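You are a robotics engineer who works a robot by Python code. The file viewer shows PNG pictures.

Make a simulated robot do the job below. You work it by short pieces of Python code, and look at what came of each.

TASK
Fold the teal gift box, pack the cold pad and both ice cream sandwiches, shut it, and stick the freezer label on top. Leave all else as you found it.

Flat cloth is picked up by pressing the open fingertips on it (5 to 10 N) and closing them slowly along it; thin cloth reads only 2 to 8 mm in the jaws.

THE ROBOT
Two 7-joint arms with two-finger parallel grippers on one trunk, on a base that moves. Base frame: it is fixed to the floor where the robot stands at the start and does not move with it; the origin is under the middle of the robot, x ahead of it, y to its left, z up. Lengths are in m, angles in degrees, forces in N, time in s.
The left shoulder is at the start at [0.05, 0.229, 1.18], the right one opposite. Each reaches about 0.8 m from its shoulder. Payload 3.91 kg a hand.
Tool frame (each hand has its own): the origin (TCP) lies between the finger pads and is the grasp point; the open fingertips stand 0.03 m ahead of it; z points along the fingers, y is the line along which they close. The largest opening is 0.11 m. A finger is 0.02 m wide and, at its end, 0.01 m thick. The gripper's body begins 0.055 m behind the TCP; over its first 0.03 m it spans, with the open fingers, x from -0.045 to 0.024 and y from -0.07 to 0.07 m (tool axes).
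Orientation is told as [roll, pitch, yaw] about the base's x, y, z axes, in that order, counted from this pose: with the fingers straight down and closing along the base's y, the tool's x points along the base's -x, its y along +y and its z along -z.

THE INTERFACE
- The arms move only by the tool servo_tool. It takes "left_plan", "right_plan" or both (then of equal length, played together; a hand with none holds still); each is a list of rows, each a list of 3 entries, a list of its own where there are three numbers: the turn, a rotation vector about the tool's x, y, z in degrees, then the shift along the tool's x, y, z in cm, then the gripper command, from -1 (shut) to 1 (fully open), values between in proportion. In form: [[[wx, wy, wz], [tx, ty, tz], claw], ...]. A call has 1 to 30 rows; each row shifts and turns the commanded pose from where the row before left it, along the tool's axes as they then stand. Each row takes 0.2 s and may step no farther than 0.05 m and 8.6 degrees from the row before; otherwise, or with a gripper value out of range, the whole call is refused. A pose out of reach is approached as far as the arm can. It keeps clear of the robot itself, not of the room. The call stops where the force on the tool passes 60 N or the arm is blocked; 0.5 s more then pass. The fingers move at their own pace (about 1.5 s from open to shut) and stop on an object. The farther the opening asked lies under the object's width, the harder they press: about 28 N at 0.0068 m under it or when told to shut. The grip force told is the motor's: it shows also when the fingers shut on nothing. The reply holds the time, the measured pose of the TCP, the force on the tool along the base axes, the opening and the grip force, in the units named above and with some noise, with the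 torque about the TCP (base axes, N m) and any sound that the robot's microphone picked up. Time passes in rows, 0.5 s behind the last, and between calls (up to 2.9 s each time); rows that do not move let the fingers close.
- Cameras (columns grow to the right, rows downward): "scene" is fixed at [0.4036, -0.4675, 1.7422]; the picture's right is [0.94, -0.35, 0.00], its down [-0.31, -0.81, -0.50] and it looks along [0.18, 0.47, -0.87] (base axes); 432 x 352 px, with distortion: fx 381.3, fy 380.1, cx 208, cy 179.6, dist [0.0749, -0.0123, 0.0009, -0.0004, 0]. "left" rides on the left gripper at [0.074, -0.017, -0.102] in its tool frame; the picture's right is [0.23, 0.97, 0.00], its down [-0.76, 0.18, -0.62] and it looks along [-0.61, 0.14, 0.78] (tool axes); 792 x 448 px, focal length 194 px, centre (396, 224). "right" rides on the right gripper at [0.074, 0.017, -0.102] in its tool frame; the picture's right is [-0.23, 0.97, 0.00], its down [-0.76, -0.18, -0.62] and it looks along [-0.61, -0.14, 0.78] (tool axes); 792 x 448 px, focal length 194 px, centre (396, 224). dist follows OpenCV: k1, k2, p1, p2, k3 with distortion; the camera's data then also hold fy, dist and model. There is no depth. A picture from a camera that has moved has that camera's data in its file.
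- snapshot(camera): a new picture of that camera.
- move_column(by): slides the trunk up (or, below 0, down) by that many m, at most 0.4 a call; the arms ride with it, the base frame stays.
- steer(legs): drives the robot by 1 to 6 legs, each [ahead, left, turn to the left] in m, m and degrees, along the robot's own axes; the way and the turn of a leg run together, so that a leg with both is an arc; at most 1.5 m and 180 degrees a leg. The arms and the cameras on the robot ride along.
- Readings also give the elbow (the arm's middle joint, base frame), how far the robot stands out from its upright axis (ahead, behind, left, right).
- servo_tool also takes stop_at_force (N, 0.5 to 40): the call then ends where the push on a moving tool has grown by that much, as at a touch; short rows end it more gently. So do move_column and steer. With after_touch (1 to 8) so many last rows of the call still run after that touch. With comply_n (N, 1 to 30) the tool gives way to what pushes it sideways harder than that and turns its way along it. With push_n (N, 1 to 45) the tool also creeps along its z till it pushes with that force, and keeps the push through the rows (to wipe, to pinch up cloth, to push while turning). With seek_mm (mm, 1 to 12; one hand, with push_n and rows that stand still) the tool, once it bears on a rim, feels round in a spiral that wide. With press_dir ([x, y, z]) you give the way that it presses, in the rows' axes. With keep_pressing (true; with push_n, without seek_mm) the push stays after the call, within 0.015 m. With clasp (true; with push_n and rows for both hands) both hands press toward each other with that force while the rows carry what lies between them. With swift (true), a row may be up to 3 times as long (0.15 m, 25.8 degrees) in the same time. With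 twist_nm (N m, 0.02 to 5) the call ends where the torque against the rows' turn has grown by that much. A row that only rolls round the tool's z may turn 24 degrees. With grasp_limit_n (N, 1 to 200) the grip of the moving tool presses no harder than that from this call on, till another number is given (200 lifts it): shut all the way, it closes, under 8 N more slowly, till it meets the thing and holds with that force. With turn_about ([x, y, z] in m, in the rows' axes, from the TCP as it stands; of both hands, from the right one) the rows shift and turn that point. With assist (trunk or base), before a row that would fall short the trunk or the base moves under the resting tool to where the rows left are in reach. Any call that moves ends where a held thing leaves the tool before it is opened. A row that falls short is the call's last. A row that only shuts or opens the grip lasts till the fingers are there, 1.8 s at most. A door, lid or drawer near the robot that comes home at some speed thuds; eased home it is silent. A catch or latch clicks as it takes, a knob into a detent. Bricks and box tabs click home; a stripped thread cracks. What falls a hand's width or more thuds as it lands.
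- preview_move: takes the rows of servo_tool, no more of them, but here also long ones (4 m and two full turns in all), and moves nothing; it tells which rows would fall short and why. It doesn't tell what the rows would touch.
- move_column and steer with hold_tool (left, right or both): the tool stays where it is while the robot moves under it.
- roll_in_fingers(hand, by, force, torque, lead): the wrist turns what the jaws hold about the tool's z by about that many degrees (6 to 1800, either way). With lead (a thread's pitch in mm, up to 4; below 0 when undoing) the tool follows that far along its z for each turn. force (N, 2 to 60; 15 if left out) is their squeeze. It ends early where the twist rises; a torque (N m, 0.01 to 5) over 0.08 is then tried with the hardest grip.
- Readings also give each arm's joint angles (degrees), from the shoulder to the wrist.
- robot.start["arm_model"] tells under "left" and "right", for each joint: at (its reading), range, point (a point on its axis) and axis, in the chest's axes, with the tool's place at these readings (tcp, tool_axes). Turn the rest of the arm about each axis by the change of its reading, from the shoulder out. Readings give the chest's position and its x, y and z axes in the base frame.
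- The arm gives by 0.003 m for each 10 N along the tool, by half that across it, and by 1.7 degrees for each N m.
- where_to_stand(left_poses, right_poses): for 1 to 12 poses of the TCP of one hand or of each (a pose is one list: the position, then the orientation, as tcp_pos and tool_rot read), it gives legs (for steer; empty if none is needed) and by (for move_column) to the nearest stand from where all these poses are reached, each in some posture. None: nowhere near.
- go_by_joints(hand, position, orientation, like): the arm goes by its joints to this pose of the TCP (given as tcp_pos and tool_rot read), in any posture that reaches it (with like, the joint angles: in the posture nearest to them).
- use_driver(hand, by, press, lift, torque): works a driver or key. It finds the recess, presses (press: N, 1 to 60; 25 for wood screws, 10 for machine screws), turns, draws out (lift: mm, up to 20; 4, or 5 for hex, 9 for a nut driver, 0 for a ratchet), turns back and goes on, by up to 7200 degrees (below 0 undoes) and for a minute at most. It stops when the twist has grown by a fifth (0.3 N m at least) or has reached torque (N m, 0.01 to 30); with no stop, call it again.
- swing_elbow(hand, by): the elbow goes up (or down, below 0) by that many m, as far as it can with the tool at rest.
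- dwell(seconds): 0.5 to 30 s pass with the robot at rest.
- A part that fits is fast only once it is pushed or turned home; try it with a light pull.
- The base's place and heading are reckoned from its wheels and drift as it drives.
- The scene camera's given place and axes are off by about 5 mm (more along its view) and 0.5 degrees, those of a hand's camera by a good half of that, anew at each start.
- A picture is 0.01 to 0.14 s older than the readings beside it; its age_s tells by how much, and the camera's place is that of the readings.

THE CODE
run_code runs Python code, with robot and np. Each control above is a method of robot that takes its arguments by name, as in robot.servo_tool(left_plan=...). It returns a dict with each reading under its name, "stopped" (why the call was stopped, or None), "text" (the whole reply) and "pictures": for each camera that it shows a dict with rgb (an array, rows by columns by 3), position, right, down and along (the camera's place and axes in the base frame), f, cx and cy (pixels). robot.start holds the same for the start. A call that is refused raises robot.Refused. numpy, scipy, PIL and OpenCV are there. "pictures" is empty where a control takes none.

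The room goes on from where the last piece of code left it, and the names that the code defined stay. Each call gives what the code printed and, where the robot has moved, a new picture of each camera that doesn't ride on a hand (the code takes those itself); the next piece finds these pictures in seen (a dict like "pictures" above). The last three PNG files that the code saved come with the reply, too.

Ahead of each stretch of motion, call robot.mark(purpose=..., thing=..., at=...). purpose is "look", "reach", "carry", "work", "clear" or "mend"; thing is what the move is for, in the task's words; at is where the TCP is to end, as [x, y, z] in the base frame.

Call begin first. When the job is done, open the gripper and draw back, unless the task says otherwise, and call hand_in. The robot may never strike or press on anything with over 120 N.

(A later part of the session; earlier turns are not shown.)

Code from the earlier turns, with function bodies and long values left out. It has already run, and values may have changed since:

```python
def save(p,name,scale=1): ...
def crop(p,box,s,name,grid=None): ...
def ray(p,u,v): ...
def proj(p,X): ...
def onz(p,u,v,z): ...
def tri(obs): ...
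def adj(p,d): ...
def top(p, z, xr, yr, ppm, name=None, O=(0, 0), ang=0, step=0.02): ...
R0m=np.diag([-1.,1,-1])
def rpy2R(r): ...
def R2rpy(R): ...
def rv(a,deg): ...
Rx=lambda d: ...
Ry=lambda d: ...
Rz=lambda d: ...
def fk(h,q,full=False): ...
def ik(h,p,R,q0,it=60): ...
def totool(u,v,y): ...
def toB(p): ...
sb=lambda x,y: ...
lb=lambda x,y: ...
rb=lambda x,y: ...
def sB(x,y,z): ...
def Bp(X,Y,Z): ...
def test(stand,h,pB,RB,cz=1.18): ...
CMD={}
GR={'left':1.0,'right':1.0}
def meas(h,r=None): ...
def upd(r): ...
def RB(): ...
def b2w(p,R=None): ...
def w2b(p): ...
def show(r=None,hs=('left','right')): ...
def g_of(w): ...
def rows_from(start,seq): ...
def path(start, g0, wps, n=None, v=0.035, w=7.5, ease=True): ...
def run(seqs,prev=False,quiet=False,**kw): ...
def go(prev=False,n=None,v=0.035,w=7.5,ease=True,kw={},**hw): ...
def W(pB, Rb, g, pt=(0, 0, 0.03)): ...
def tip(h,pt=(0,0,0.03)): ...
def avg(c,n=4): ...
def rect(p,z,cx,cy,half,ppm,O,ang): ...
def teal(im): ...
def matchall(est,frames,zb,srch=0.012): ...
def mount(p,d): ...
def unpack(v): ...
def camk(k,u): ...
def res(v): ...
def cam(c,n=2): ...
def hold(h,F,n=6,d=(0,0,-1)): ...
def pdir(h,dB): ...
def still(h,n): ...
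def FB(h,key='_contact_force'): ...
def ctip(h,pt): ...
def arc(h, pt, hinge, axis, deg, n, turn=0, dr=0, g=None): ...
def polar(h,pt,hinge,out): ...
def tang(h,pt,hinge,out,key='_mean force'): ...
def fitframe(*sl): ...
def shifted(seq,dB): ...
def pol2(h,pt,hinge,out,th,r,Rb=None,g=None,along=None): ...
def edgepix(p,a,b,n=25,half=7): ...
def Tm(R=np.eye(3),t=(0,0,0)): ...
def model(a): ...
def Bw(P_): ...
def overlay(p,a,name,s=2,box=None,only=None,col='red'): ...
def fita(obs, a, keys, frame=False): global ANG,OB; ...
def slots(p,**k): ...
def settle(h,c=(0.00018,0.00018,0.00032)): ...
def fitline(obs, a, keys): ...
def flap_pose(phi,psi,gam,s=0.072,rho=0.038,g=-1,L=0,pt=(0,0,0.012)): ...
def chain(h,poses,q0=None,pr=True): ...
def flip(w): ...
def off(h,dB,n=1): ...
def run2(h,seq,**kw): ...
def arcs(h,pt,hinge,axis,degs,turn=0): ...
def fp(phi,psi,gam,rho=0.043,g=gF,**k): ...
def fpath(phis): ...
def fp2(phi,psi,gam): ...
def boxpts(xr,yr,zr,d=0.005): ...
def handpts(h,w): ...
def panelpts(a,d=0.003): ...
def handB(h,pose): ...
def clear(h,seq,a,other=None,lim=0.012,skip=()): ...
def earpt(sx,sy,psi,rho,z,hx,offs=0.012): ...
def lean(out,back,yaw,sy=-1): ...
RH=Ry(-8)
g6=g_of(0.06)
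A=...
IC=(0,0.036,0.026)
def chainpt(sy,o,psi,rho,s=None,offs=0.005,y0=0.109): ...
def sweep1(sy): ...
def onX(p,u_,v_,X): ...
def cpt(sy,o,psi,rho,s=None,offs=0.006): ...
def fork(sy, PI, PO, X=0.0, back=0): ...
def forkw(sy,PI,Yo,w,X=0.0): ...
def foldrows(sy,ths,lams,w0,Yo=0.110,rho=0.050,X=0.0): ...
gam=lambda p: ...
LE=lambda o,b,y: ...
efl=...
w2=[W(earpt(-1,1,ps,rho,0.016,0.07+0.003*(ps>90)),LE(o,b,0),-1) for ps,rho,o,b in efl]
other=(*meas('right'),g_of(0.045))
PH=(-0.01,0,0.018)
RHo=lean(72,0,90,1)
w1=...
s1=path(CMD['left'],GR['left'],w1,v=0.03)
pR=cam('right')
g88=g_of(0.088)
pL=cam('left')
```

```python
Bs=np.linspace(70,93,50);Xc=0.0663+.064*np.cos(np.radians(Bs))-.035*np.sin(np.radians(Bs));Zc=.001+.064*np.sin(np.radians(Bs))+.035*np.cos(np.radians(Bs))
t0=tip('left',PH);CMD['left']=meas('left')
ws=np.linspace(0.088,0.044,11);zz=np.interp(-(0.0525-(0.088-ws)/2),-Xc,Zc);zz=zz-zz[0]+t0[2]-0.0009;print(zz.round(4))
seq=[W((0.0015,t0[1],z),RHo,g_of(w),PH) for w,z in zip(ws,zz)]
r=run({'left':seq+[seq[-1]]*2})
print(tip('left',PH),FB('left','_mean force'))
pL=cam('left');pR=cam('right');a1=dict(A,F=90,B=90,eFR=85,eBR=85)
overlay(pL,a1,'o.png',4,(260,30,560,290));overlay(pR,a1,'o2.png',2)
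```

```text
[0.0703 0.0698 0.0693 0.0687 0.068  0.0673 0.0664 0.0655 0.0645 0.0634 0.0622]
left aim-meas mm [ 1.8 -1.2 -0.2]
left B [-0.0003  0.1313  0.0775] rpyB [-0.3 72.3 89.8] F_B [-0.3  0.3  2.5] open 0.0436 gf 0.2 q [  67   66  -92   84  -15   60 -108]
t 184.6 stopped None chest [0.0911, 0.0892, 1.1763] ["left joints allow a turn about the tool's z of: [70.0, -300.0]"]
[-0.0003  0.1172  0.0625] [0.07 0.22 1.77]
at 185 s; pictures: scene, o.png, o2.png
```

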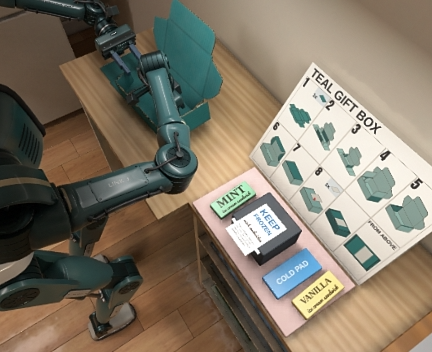

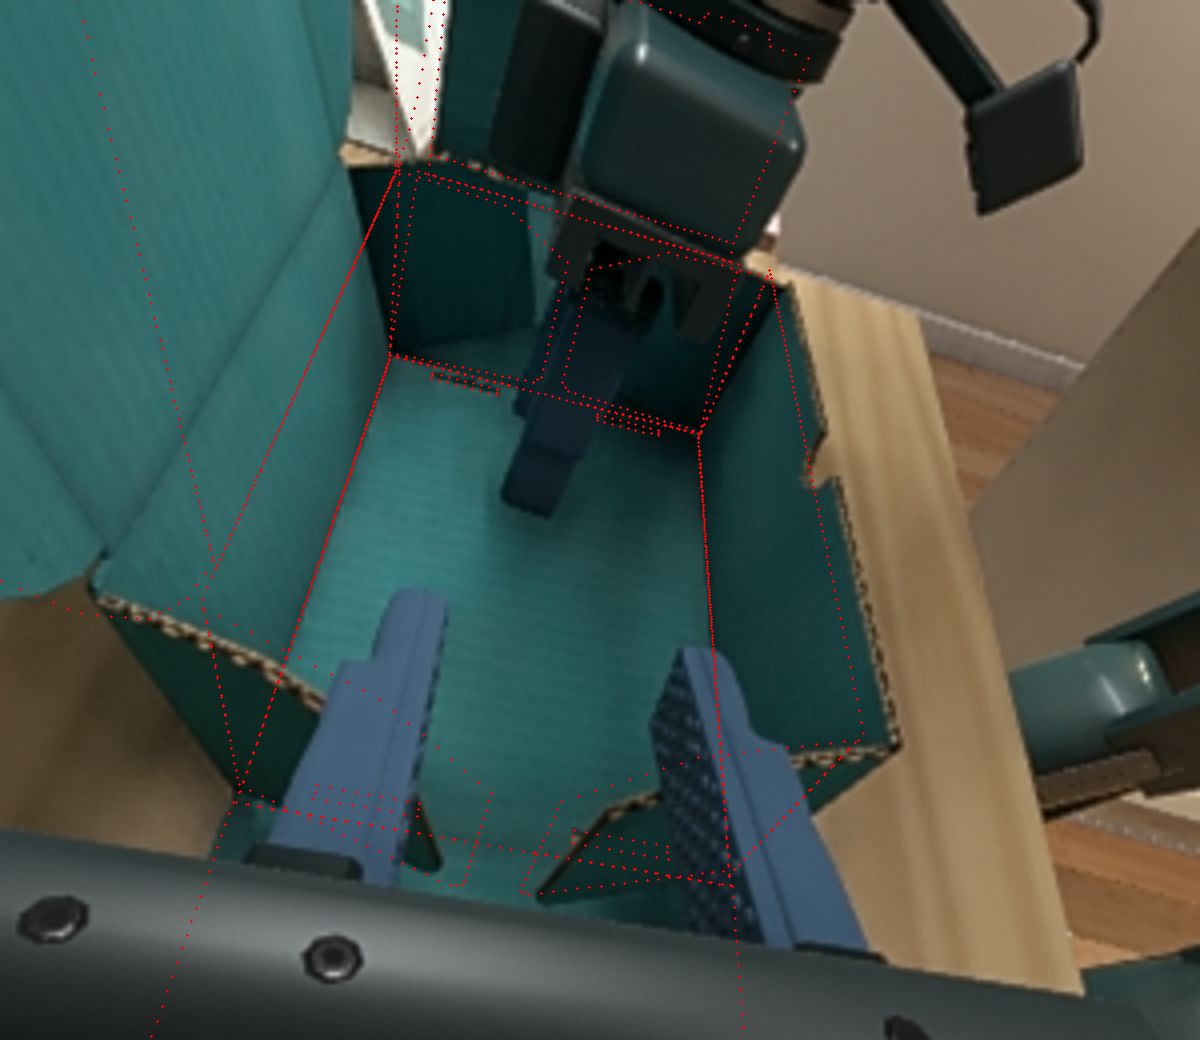

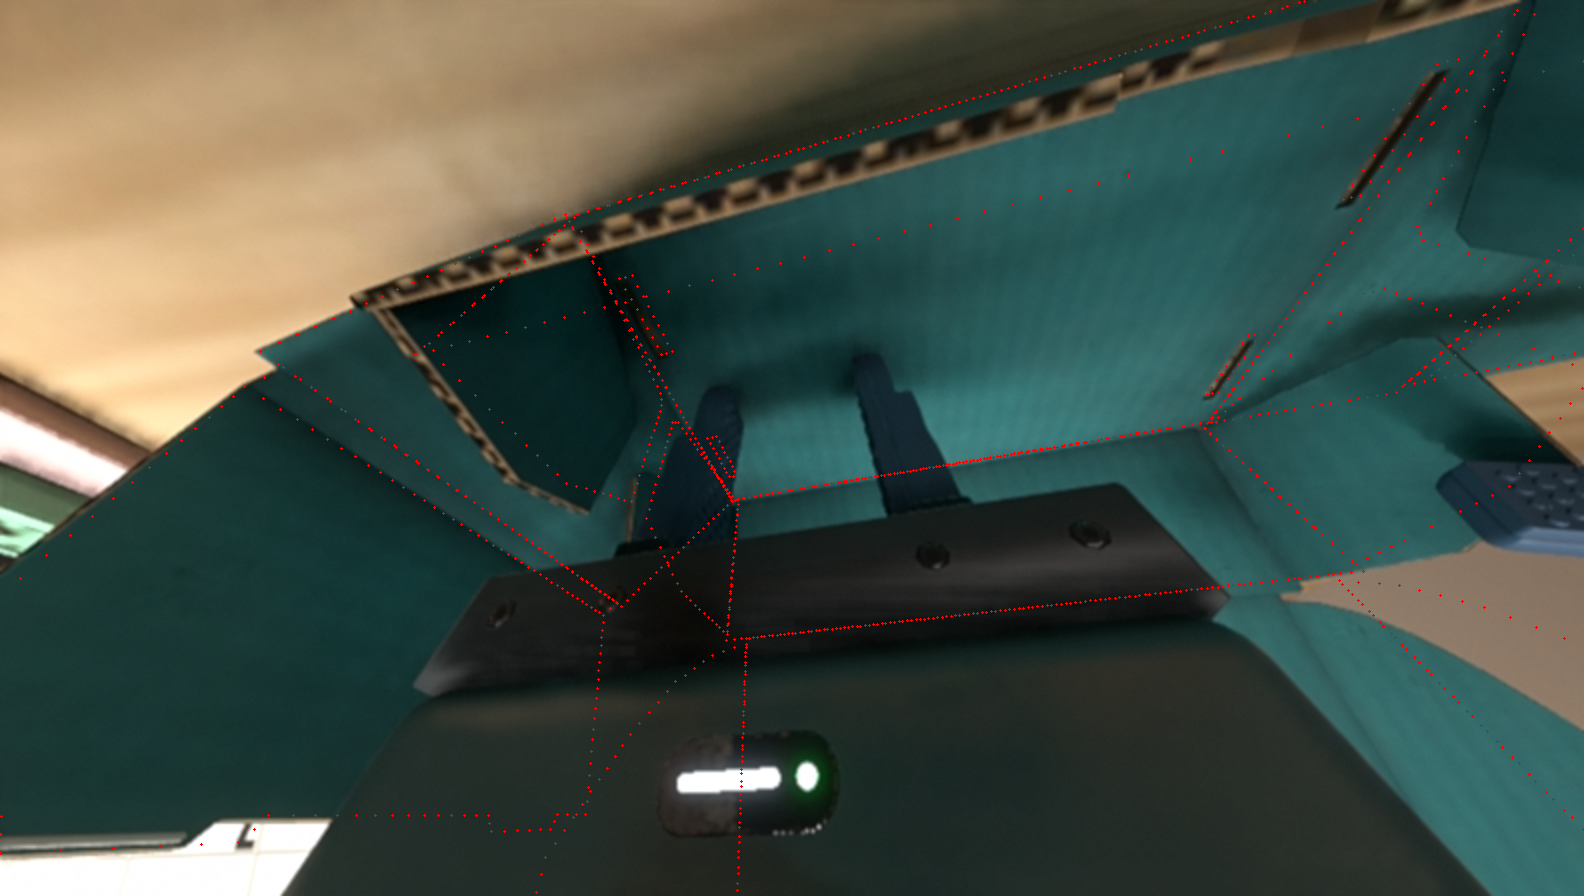

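```python
a1=fita([(pL,'B',2,283.8,178.8),(pL,'eBL',4,369.3,247),(pL,'F',2,484.3,216.3),(pL,'eFL',3,413,233),(pL,'eFL',4,395,254.5),(pR,'eBL',4,718,170)],dict(A,F=82),['F','B','eFL','eBL']);print(a1)
m=model(a1);print(m['eBL'].round(4));print(m['eFL'].round(4))
for pt in [(-.01,.022,.03),(-.01,.032,.03),(-.01,.022,.01),(-.01,-.022,.03),(-.01,-.032,.01)]: print(pt,tip('left',pt))
crop(gam(pR),(660,150,792,300),6,'c.png',grid=20);overlay(pR,a1,'o.png',6,(660,150,792,300))
pS=cam('scene',3);overlay(pS,a1,'s.png',9,(85,15,205,125))
```

```text
res px [-1.5 -1.7  2.9 -2.6  0.7 -0.5 -0.1  0.  -0.9  0.3  3.3 -4.6] frame []
{'F': 82.7, 'B': 72.5, 'L': -3, 'fR': 5.3, 'eBR': 70.8, 'eFR': 75.7, 'oR': 45, 'sR': 5, 'iR': 55, 'eBL': 70.2, 'eFL': 68.2}
[[0.0672 0.1045 0.0039]
 [0.086  0.1045 0.0635]
 [0.0525 0.1169 0.0714]
 [0.0257 0.1255 0.0662]
 [0.0125 0.1255 0.0243]
 [0.0143 0.1245 0.0206]]
[[-0.0667  0.1045  0.004 ]
 [-0.0746  0.1045  0.066 ]
 [-0.0407  0.1181  0.0678]
 [-0.0156  0.1275  0.0579]
 [-0.01    0.1275  0.0143]
 [-0.0123  0.1264  0.0109]]
(-0.01, 0.022, 0.03) [-0.0223  0.1058  0.0588]
(-0.01, 0.032, 0.03) [-0.0323  0.1058  0.0588]
(-0.01, 0.022, 0.01) [-0.0223  0.1248  0.0649]
(-0.01, -0.022, 0.03) [0.0217 0.1058 0.0589]
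(-0.01, -0.032, 0.01) [0.0317 0.1249 0.065 ]
at 185 s; pictures: c.png, o.png, s.png
```

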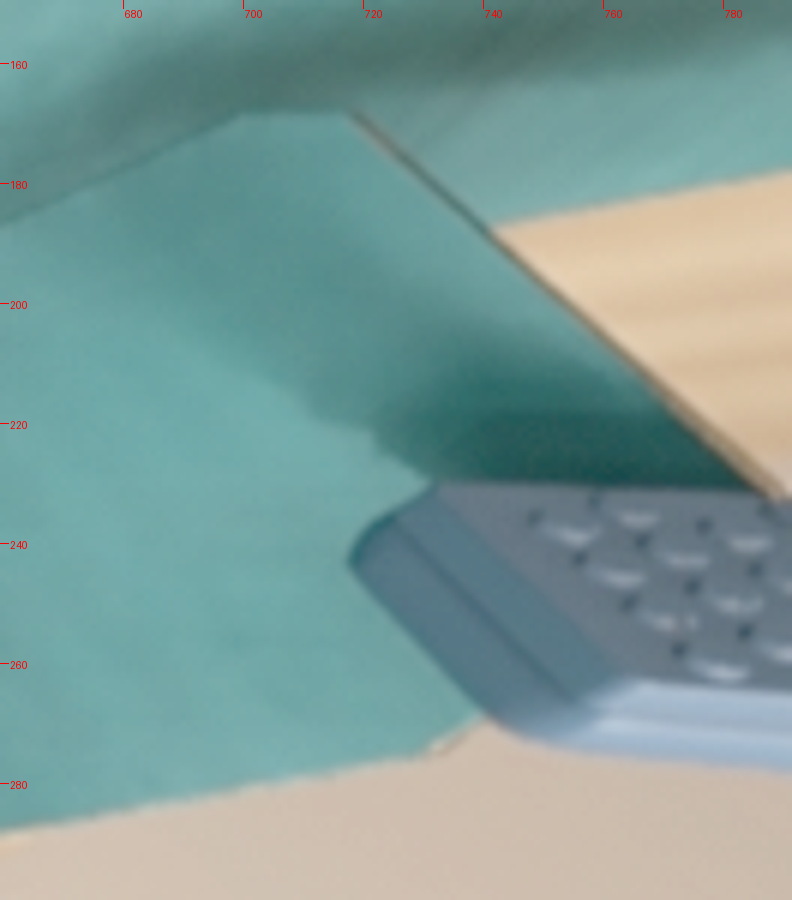

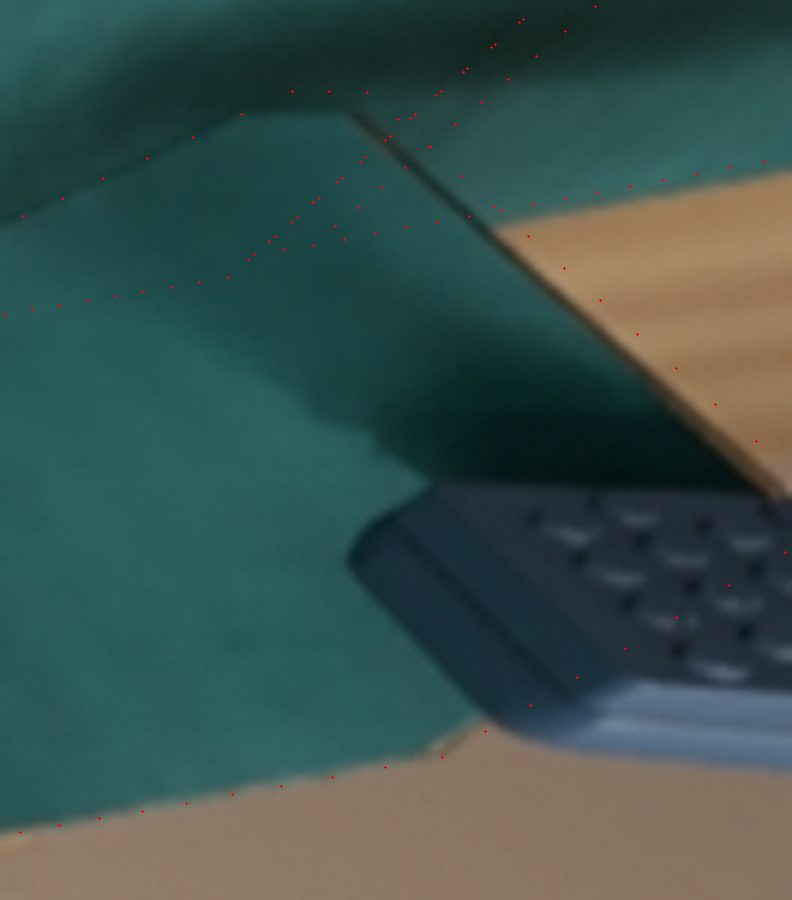

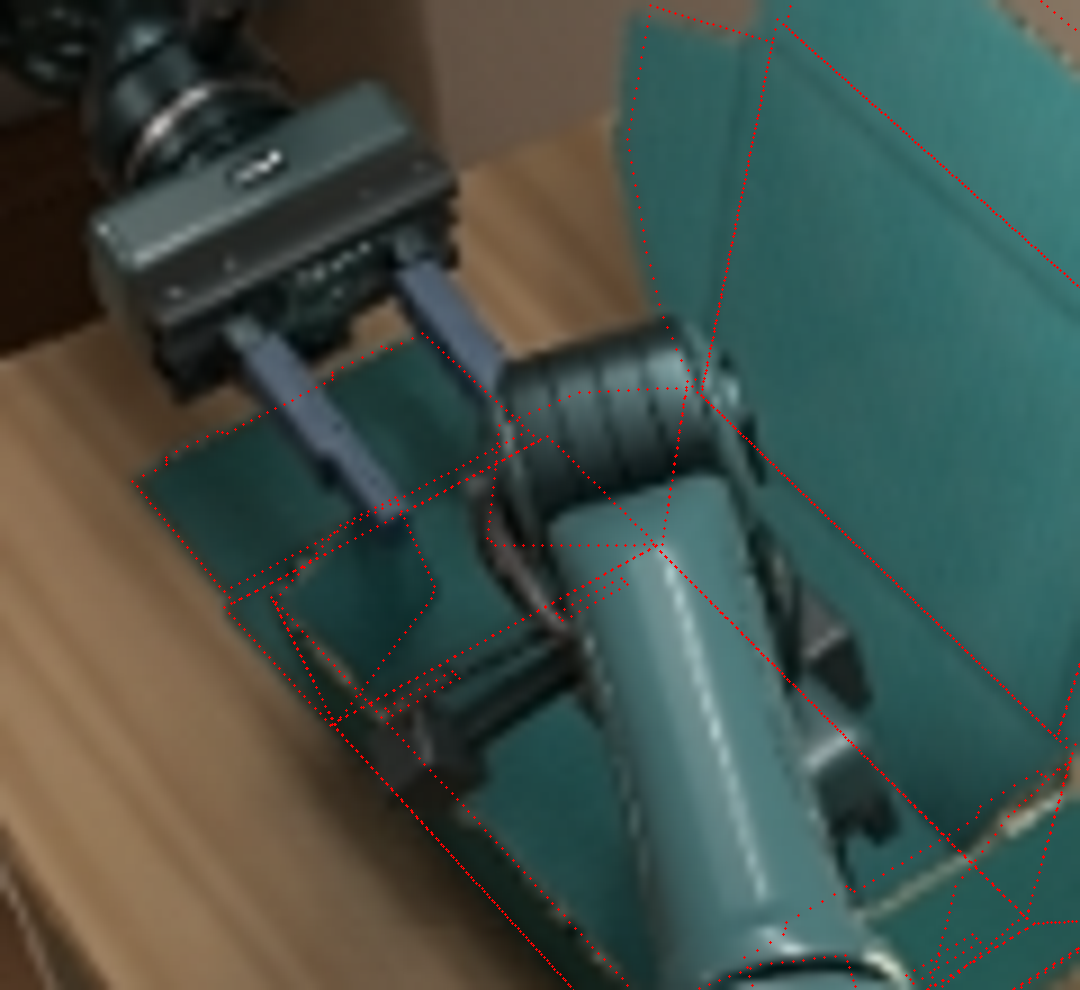

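```python
t0=tip('left',PH);CMD['left']=meas('left')
robot.mark(purpose='mend',thing='teal gift box: take the left ears\' top edges anew',at=[float(x) for x in W((0.004,0.118,0.068),RHo,0,PH)[0]])
seq=[W((x,0.118,t0[2]+dz),RHo,g_of(w),PH) for x,dz,w in[(0,.004,.044),(.001,.0075,.049),(.003,.0095,.058),(.004,.009,.066),(.004,.008,.066)]]
run({'left':seq})
r=run2('left',still('left',5),push_n=11,press_dir=pdir('left',(0,0,-1)))
print(tip('left',PH),FB('left','_mean force'),FB('left','_torque'))
pL=cam('left');a1.update(F=77);overlay(pL,a1,'o.png',5,(260,140,520,300))
```

```text
left aim-meas mm [-0.8 -0.2 -0. ]
left B [0.0048 0.1322 0.0856] rpyB [-0.3 71.9 89.8] F_B [-0.1  0.3  0.1] open 0.0664 gf 0.1 q [  68   65  -92   84  -16   60 -106]
t 186.0 stopped None chest [0.0912, 0.0893, 1.1763] ["left joints allow a turn about the tool's z of: [70.0, -300.0]"]
left aim-meas mm [0.2 0.3 4.7]
left B [0.0038 0.1317 0.0809] rpyB [-2.8 72.3 87.4] F_B [-3.2  1.2 11.5] open 0.0658 gf 0.1 q [  67   65  -91   83  -15   60 -108]
t 187.1 stopped None chest [0.0891, 0.088, 1.1753] ["left joints allow a turn about the tool's z of: [70.0, -300.0]"]
[0.004  0.1176 0.0659] [-1.53  1.23  7.25] [-0.14 -0.24  0.03]
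at 187 s; pictures: scene, o.png
```

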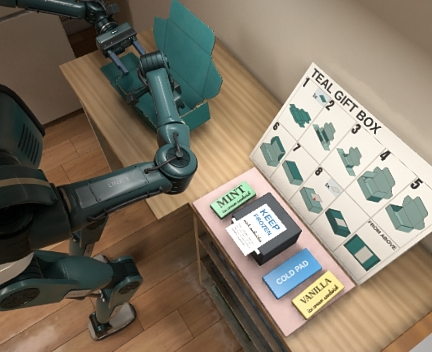

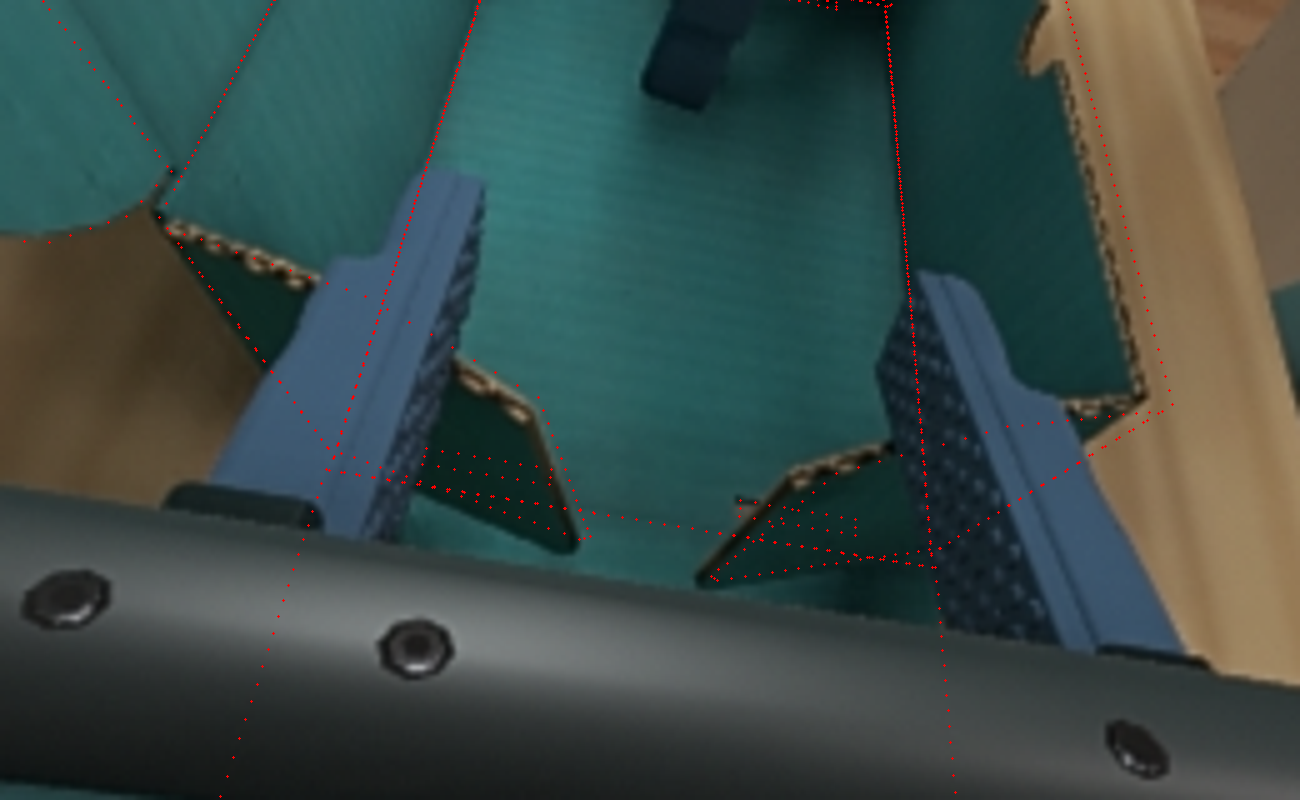

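```python
c0=ctip('left',PH);Rb=RB().T@CMD['left'][1]@R0m
dx=np.linspace(0,0.020,10)[1:];rr=np.hypot(0.0203,0.068);dz=np.sqrt(rr**2-(0.0203+dx)**2)-0.068-0.0008*np.clip(dx/0.006,0,1)
seq=[W(c0+[-x*0.075,0,z],Rb,g_of(0.066-x*1.85),PH) for x,z in zip(dx,dz)]
robot.mark(purpose='work',thing='teal gift box: draw the front and back walls upright by the left ears',at=[float(x) for x in seq[-1][0]])
r=run({'left':seq+[seq[-1]]*2})
print(tip('left',PH),FB('left','_mean force'),FB('left','_torque'))
pL=cam('left');pR=cam('right');a1=dict(a1,F=90,B=90,eFR=85,eBR=85)
overlay(pL,a1,'o.png',4,(260,30,560,290));overlay(pR,a1,'o2.png',2)
```

```text
left aim-meas mm [ 0.7 -1.5 -3.6]
left B [0.0022 0.1323 0.0718] rpyB [-1.4 72.2 88.6] F_B [-3.7  2.6 10.8] open 0.0279 gf 0.1 q [  66   64  -92   82  -15   60 -108]
t 189.5 stopped None chest [0.0891, 0.088, 1.1752] ["left joints allow a turn about the tool's z of: [70.0, -300.0]"]
[0.0023 0.1182 0.0568] [-3.41  2.67 10.74] [-0.06 -0.14  0.03]
at 190 s; pictures: scene, o.png, o2.png
```

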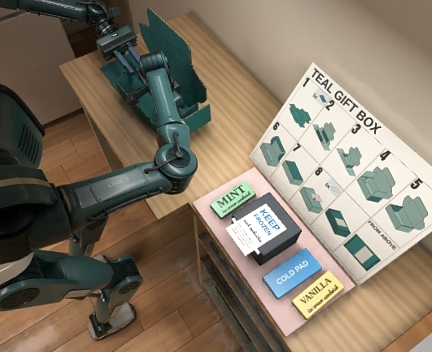

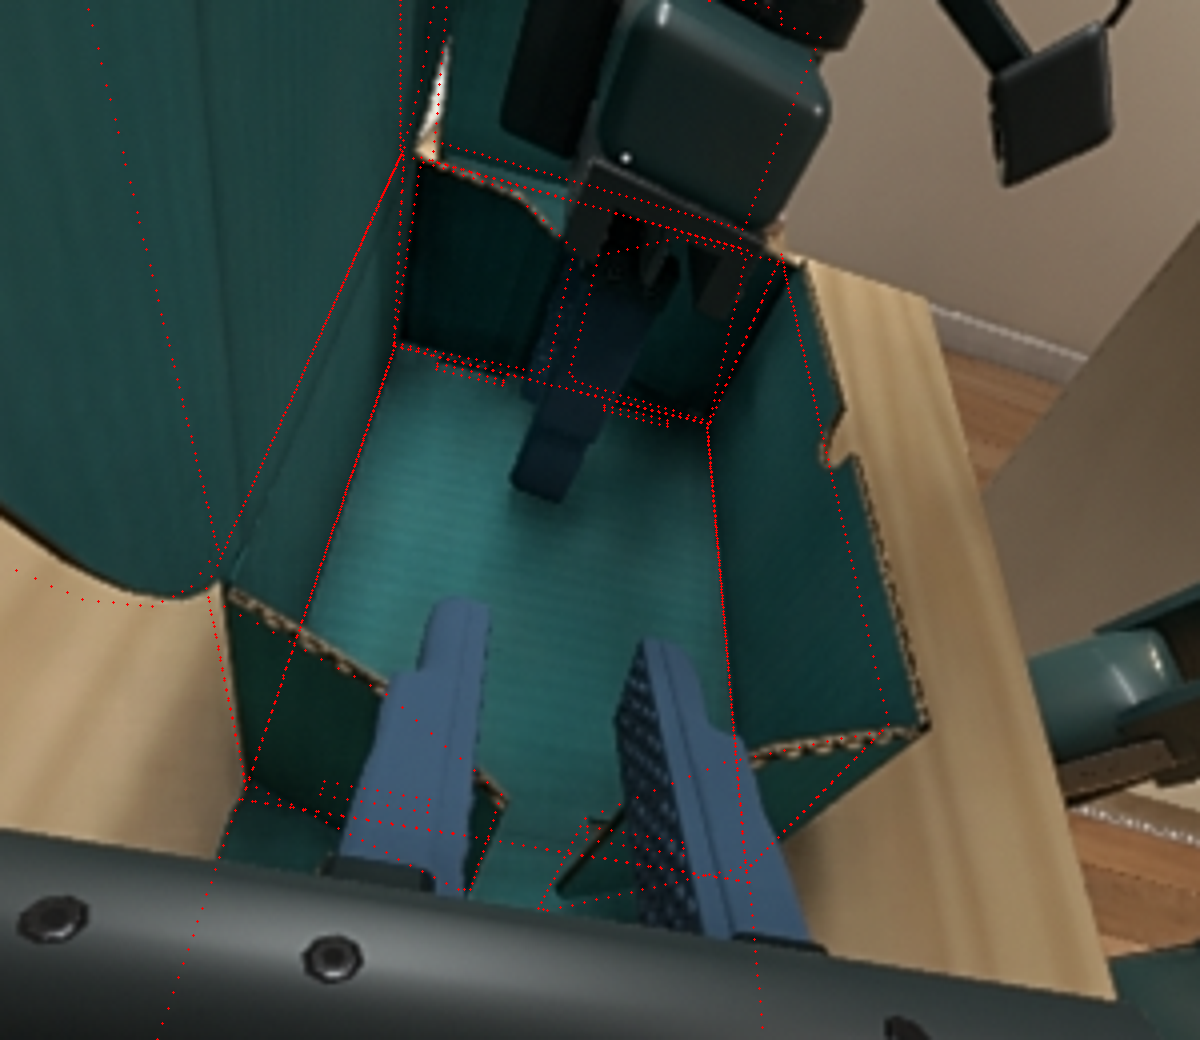

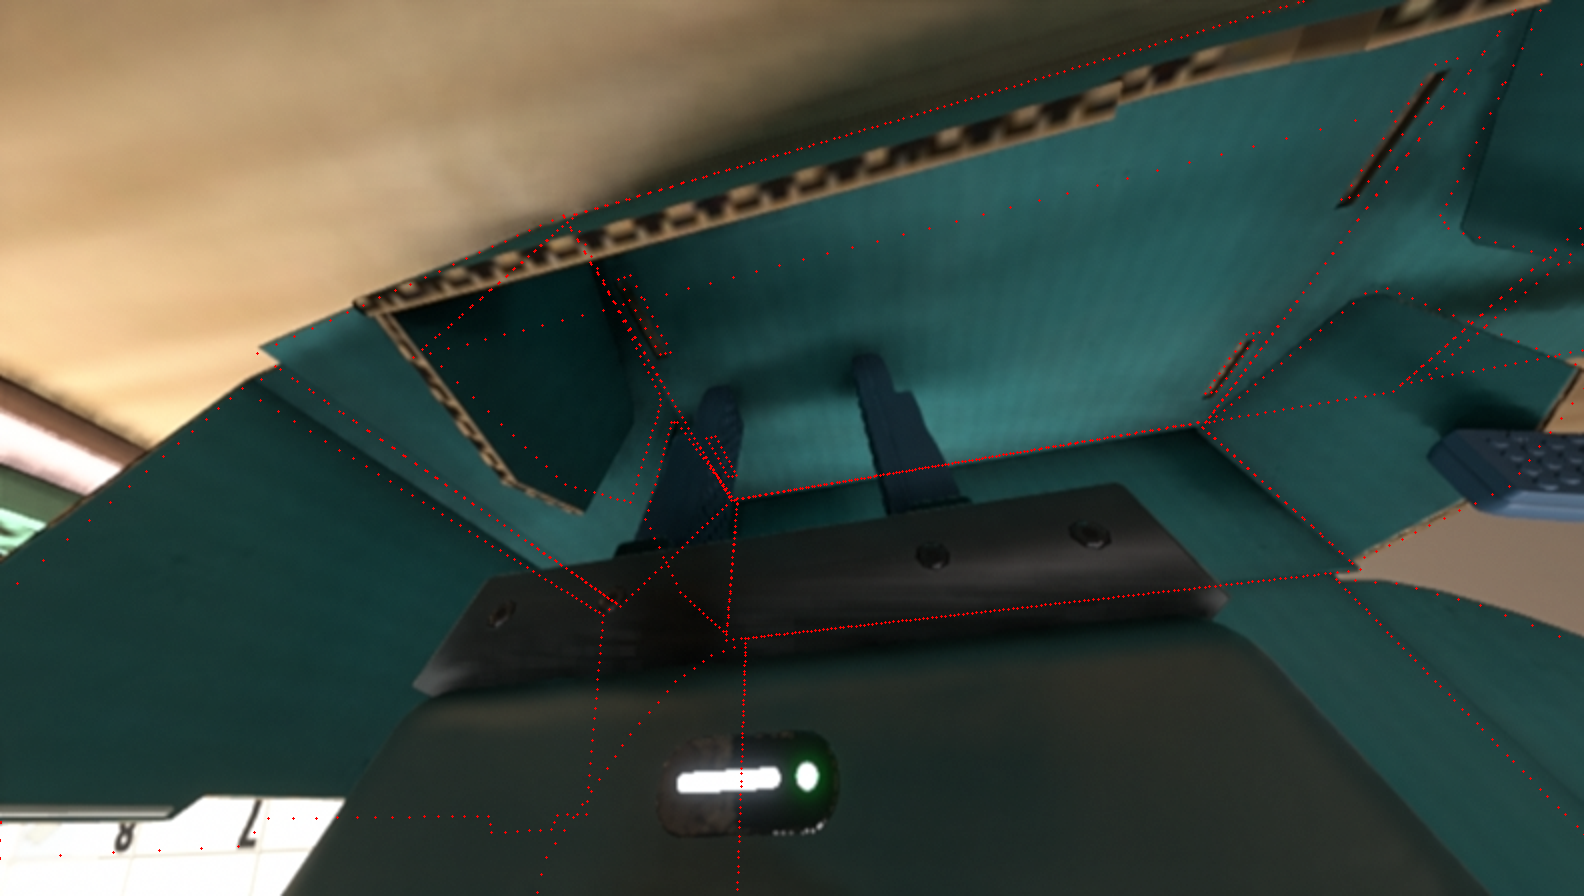

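```python
p0,R0=CMD['left'];w0=(GR['left']+1)*0.055;Rb=RB().T@R0@R0m
PBk=lambda w:(-0.01,-(w/2+0.009),0.013)
b0=ctip('left',PBk(w0));print(b0)
seq=[W(b0+[0,0,-0.0003],Ry(-t)@Rb,g_of(w),PBk(w)) for t,w in[(1.8,w0),(6,w0-.0035),(10.5,w0-.007)]]
r=run({'left':seq+[seq[-1]]*2})
print(tip('left',PH),FB('left','_mean force'),FB('left','_torque'))
pL=cam('left');pR=cam('right')
overlay(pL,a1,'o.png',4,(260,30,560,290));overlay(pR,a1,'o2.png',2)
```

```text
[0.0266 0.1215 0.0551]
left aim-meas mm [ 0.2 -2.1 -4.2]
left B [0.0041 0.133  0.0683] rpyB [-32.8  69.4  58.9] F_B [-1.5  2.2 12.8] open 0.0212 gf 0.1 q [  63   65  -88   84  -15   57 -119]
t 190.6 stopped None chest [0.0892, 0.0879, 1.1752] ["left joints allow a turn about the tool's z of: [60.0, -310.0]"]
[0.0069 0.1188 0.0536] [-1.77  1.95 12.71] [-0.09 -0.08 -0.03]
at 191 s; pictures: scene, o.png, o2.png
```

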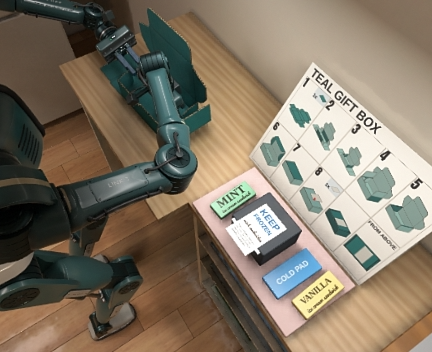

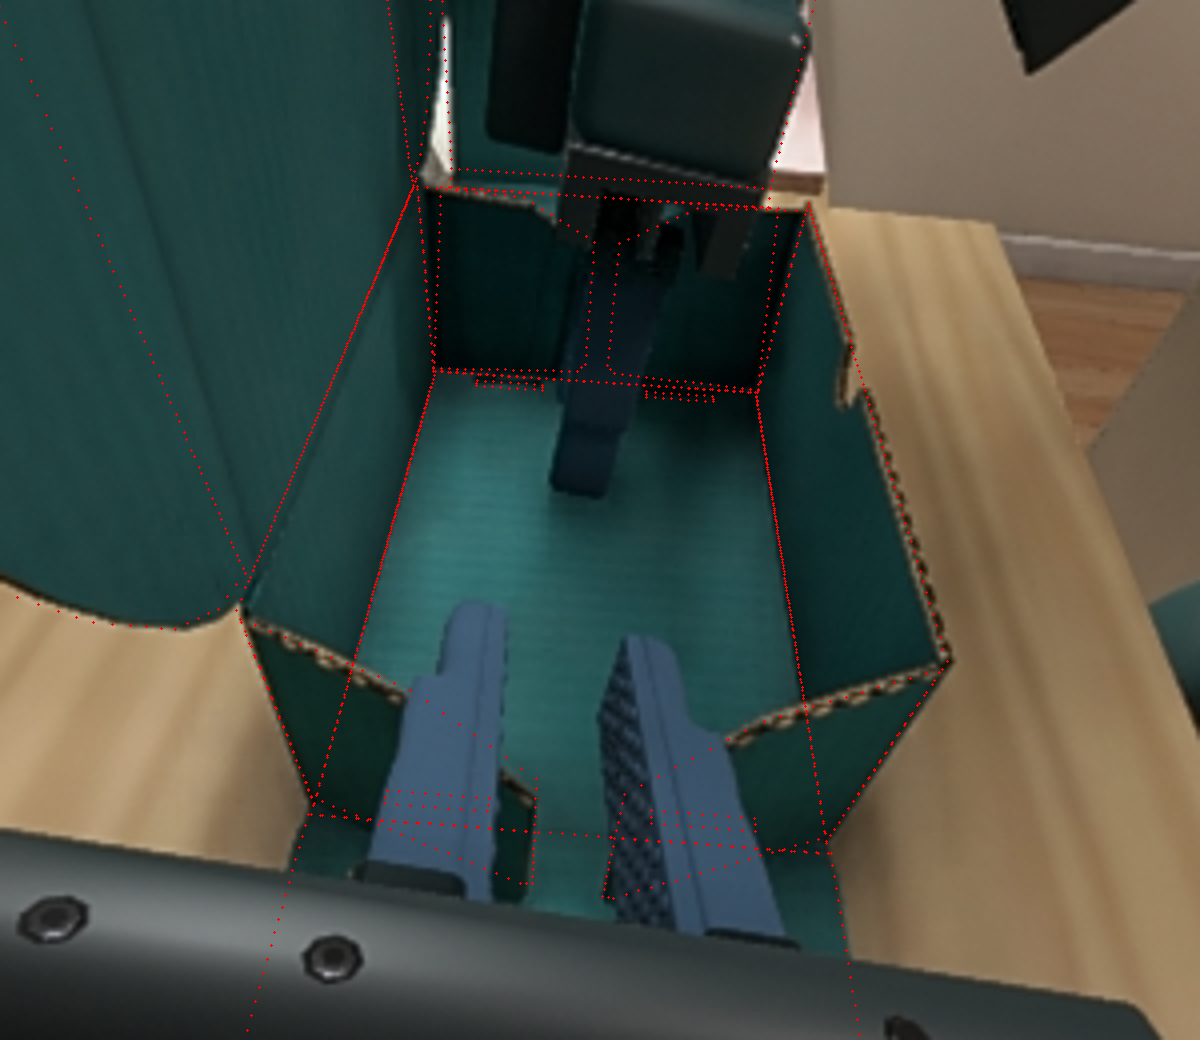

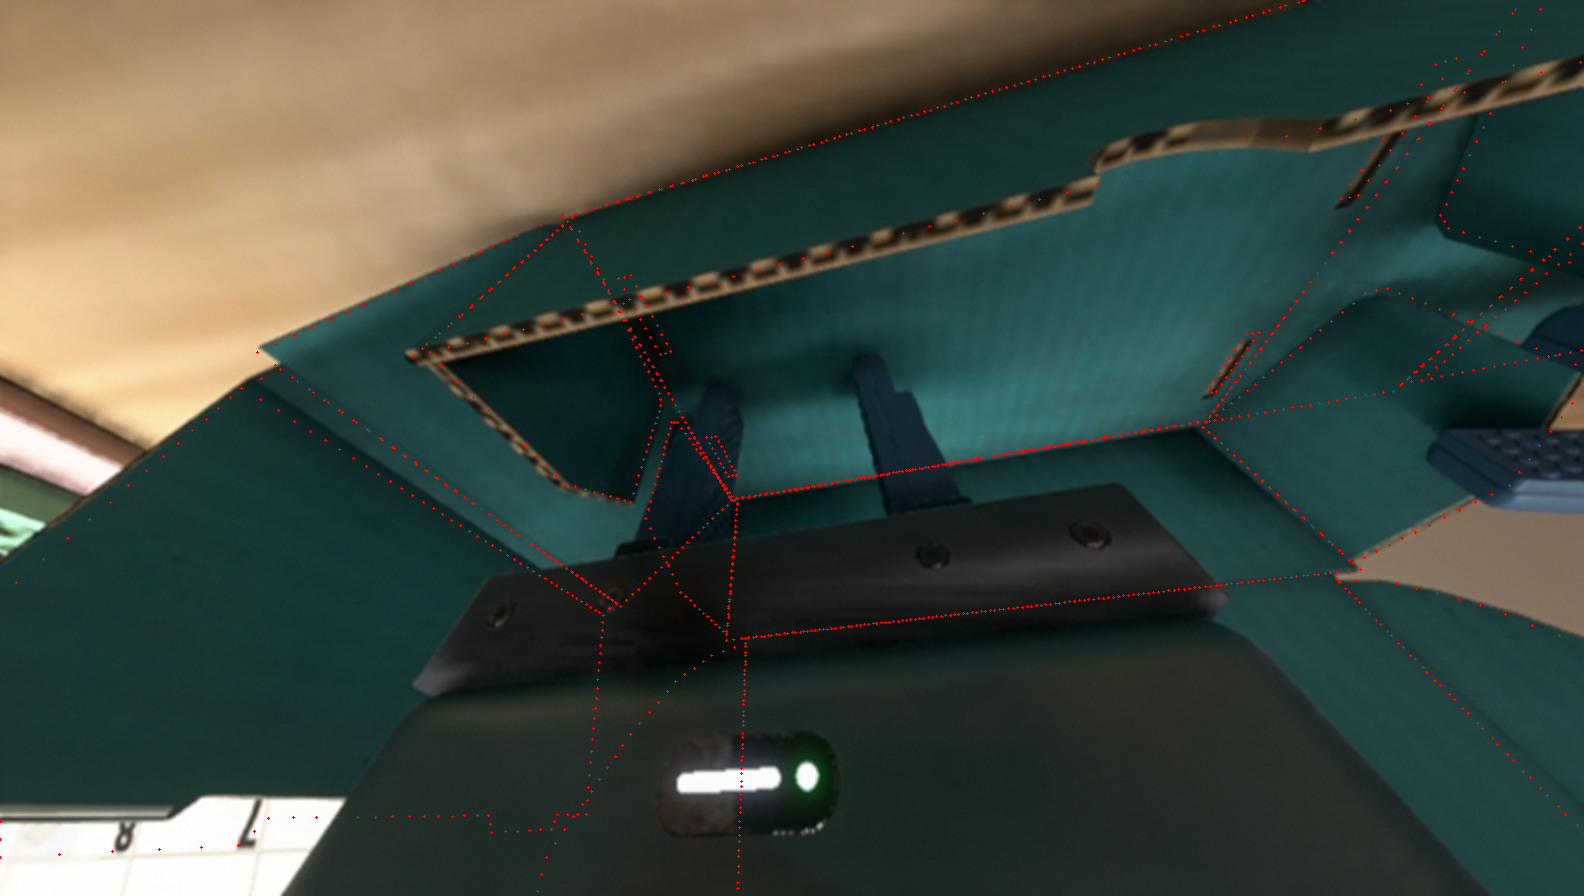

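```python
robot.mark(purpose='work',thing='teal gift box: hold the walls upright and the base down',at=[float(x) for x in meas('left')[0]])
hold('left',19,3);settle('left');print(FB('left','_torque'))
A.update(F=90,B=91,L=-3,eFL=69,eBL=70,eFR=86,eBR=86,oR=43,sR=5,iR=55)
settle('right')
BK=5;RV=lean(0,BK,0,-1)
wr=[W((0.002,-0.058,0.06),RH,g_of(0.045)),W((0,-0.075,0.125),RV,g_of(0.05)),W((0,-0.115,0.14),RV,g6,IC),W((0,-0.16,0.135),RV,g6,IC),W((0,-0.169,0.106),RV,g6,IC)]
s1=path(CMD['right'],GR['right'],wr,v=0.03);clear('right',s1[1:],A,other=(*meas('left'),GR['left']),lim=0.009)
print(cpt(-1,43,60,0.047))
```

```text
left aim-meas mm [-0.1 -3.3 -3.4]
left B [0.0043 0.1342 0.0675] rpyB [-33.8  69.4  58. ] F_B [-2.   3.3 17.8] open 0.021 gf 0.1 q [  62   65  -88   84  -15   57 -120]
t 191.4 stopped None chest [0.0888, 0.0878, 1.1753] ["left joints allow a turn about the tool's z of: [60.0, -310.0]"]
[-0.13 -0.17 -0.08]
0 [ 0.003 -0.058  0.027] []
1 [ 0.002 -0.058  0.055] []
2 [ 0.001 -0.06   0.085] []
3 [ 0.001 -0.068  0.115] []
4 [-0.    -0.081  0.128] []
5 [ 0.    -0.107  0.133] []
6 [ 0.    -0.14   0.136] []
7 [ 0.    -0.17   0.135] []
8 [ 0.    -0.196  0.131] []
9 [ 0.    -0.204  0.114] []
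10 [ 0.    -0.205  0.102] []
[ 0.     -0.1587  0.0995]
at 191 s; pictures: scene
```

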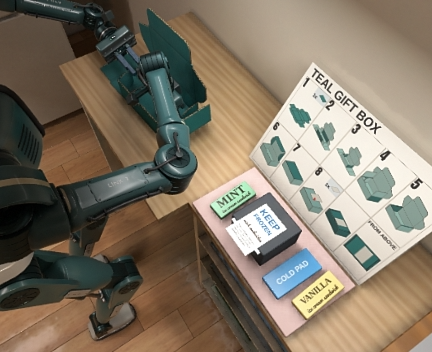

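```python
robot.mark(purpose='reach',thing='teal gift box: behind the right inner wall',at=[float(x) for x in wr[-1][0]])
run({'right':s1});CMD['right']=meas('right');print(tip('right',IC),FB('left'))
pL=cam('left');pR=cam('right')
overlay(pL,A,'o.png',4,(260,0,560,260));overlay(pR,A,'o2.png',3,(380,0,760,300))
```

```text
right aim-meas mm [1.2 1.9 4.7]
right B [-0.0035 -0.2069  0.1272] rpyB [ 0.  -4.7  0.1] F_B [ 1.1 -0.6  0.9] open 0.0596 gf 0.0 q [  79   26  -75   92 -104   98 -122]
t 194.3 stopped None chest [0.0907, 0.0892, 1.1777] ["right joints allow a turn about the tool's z of: [300.0, -50.0]"]
[-0.0014 -0.1709  0.1013] [-5.17  3.86 17.8 ]
at 194 s; pictures: scene, o.png, o2.png
```

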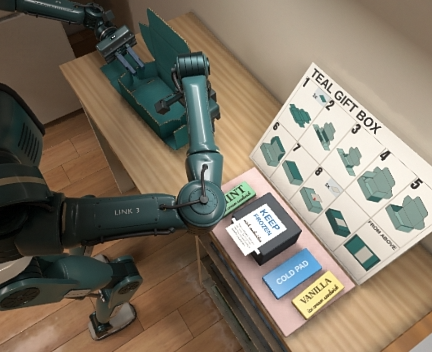

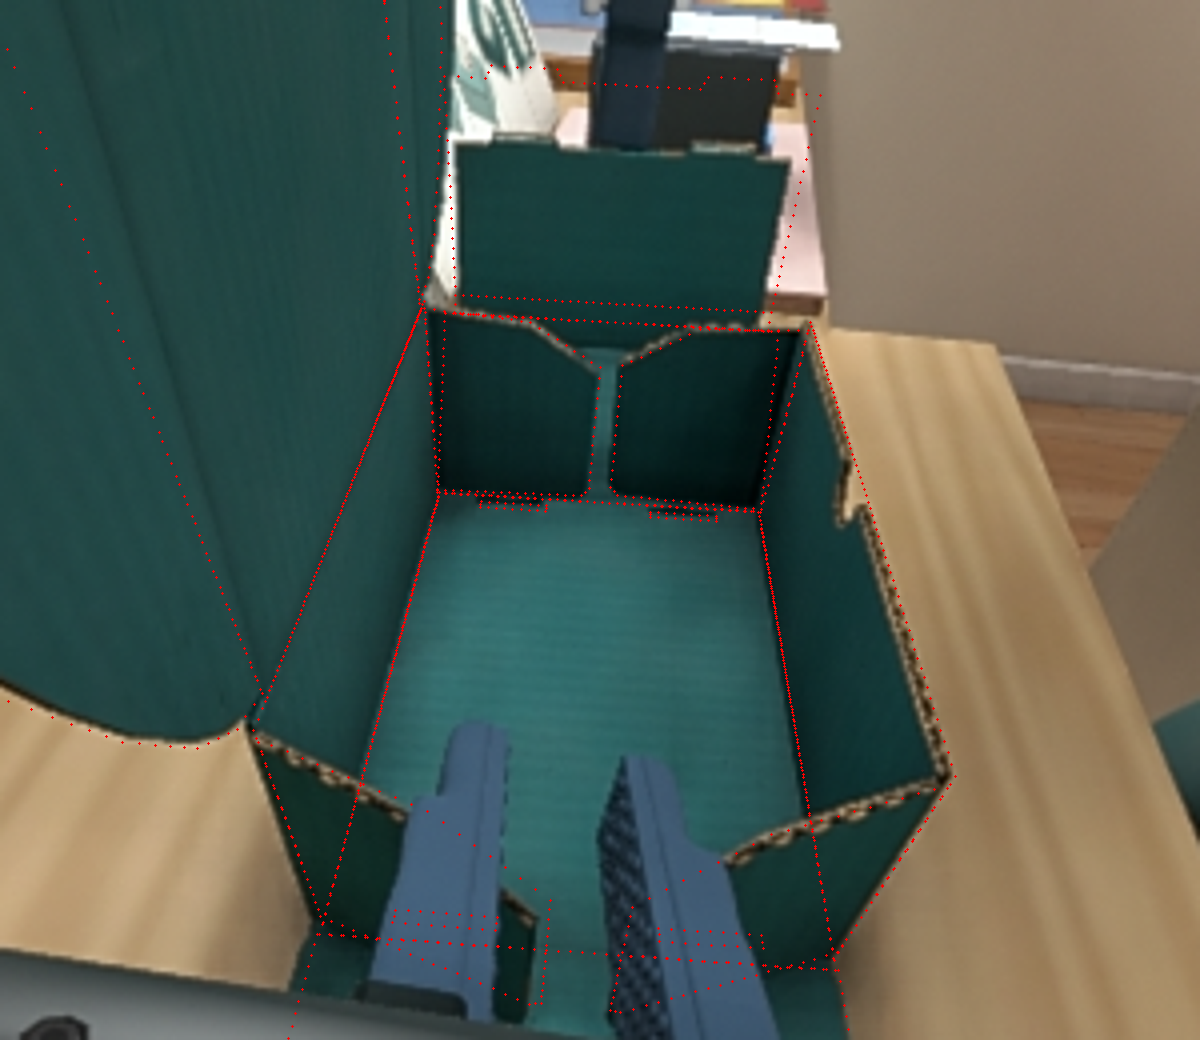

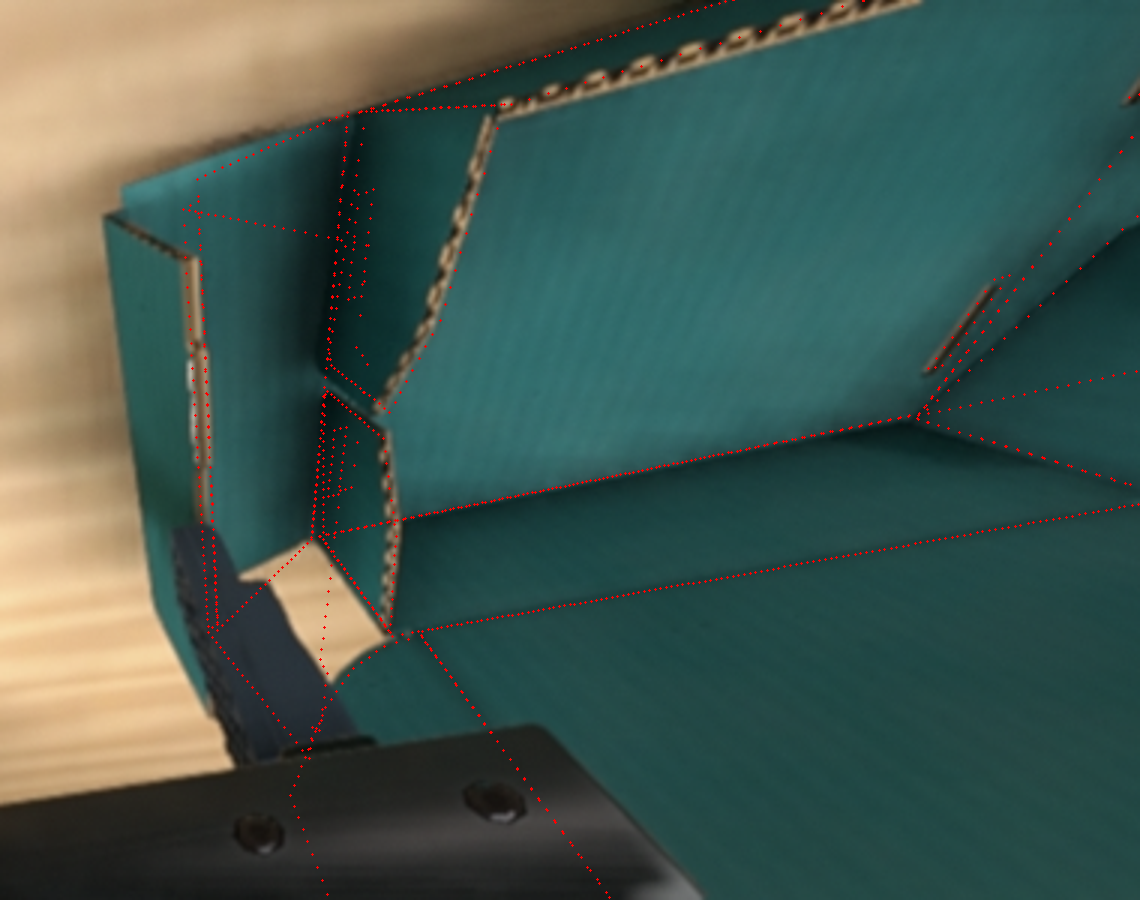

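```python
a1=fita([(pR,'oR',1,380+122/3,187/3),(pR,'iR',0,380+104/3,215/3),(pR,'iR',1,380+192/3,260/3),(pR,'iR',11,380+157/3,605/3),(pL,'iR',1,260+790/4,160/4),(pL,'iR',10,260+456/4,144/4)],A,['oR','sR','iR']);print(a1)
print(model(a1)['iR'][[0,1,3]].round(4),tip('right',IC),tip('right',(0,.04,.03)))
crop(gam(pR),(400,120,500,260),7,'c.png',grid=20);crop(gam(pL),(360,0,480,100),8,'c2.png',grid=20)
```

```text
res px [ 1.4  0.9  1.9  0.6 -0.3  0.6  0.9 -0.4  0.9  1.5  0.3  1.1] frame []
{'F': 90, 'B': 91, 'L': -3, 'fR': 5.3, 'eBR': 86, 'eFR': 86, 'oR': 21.4, 'sR': 14.3, 'iR': 61.3, 'eBL': 70, 'eFL': 69}
[[-0.063  -0.1766  0.0296]
 [-0.0605 -0.1687  0.0941]
 [-0.045  -0.1683  0.0971]] [-0.0014 -0.1709  0.1013] [-0.0011 -0.1669  0.0973]
at 194 s; pictures: c.png, c2.png
```

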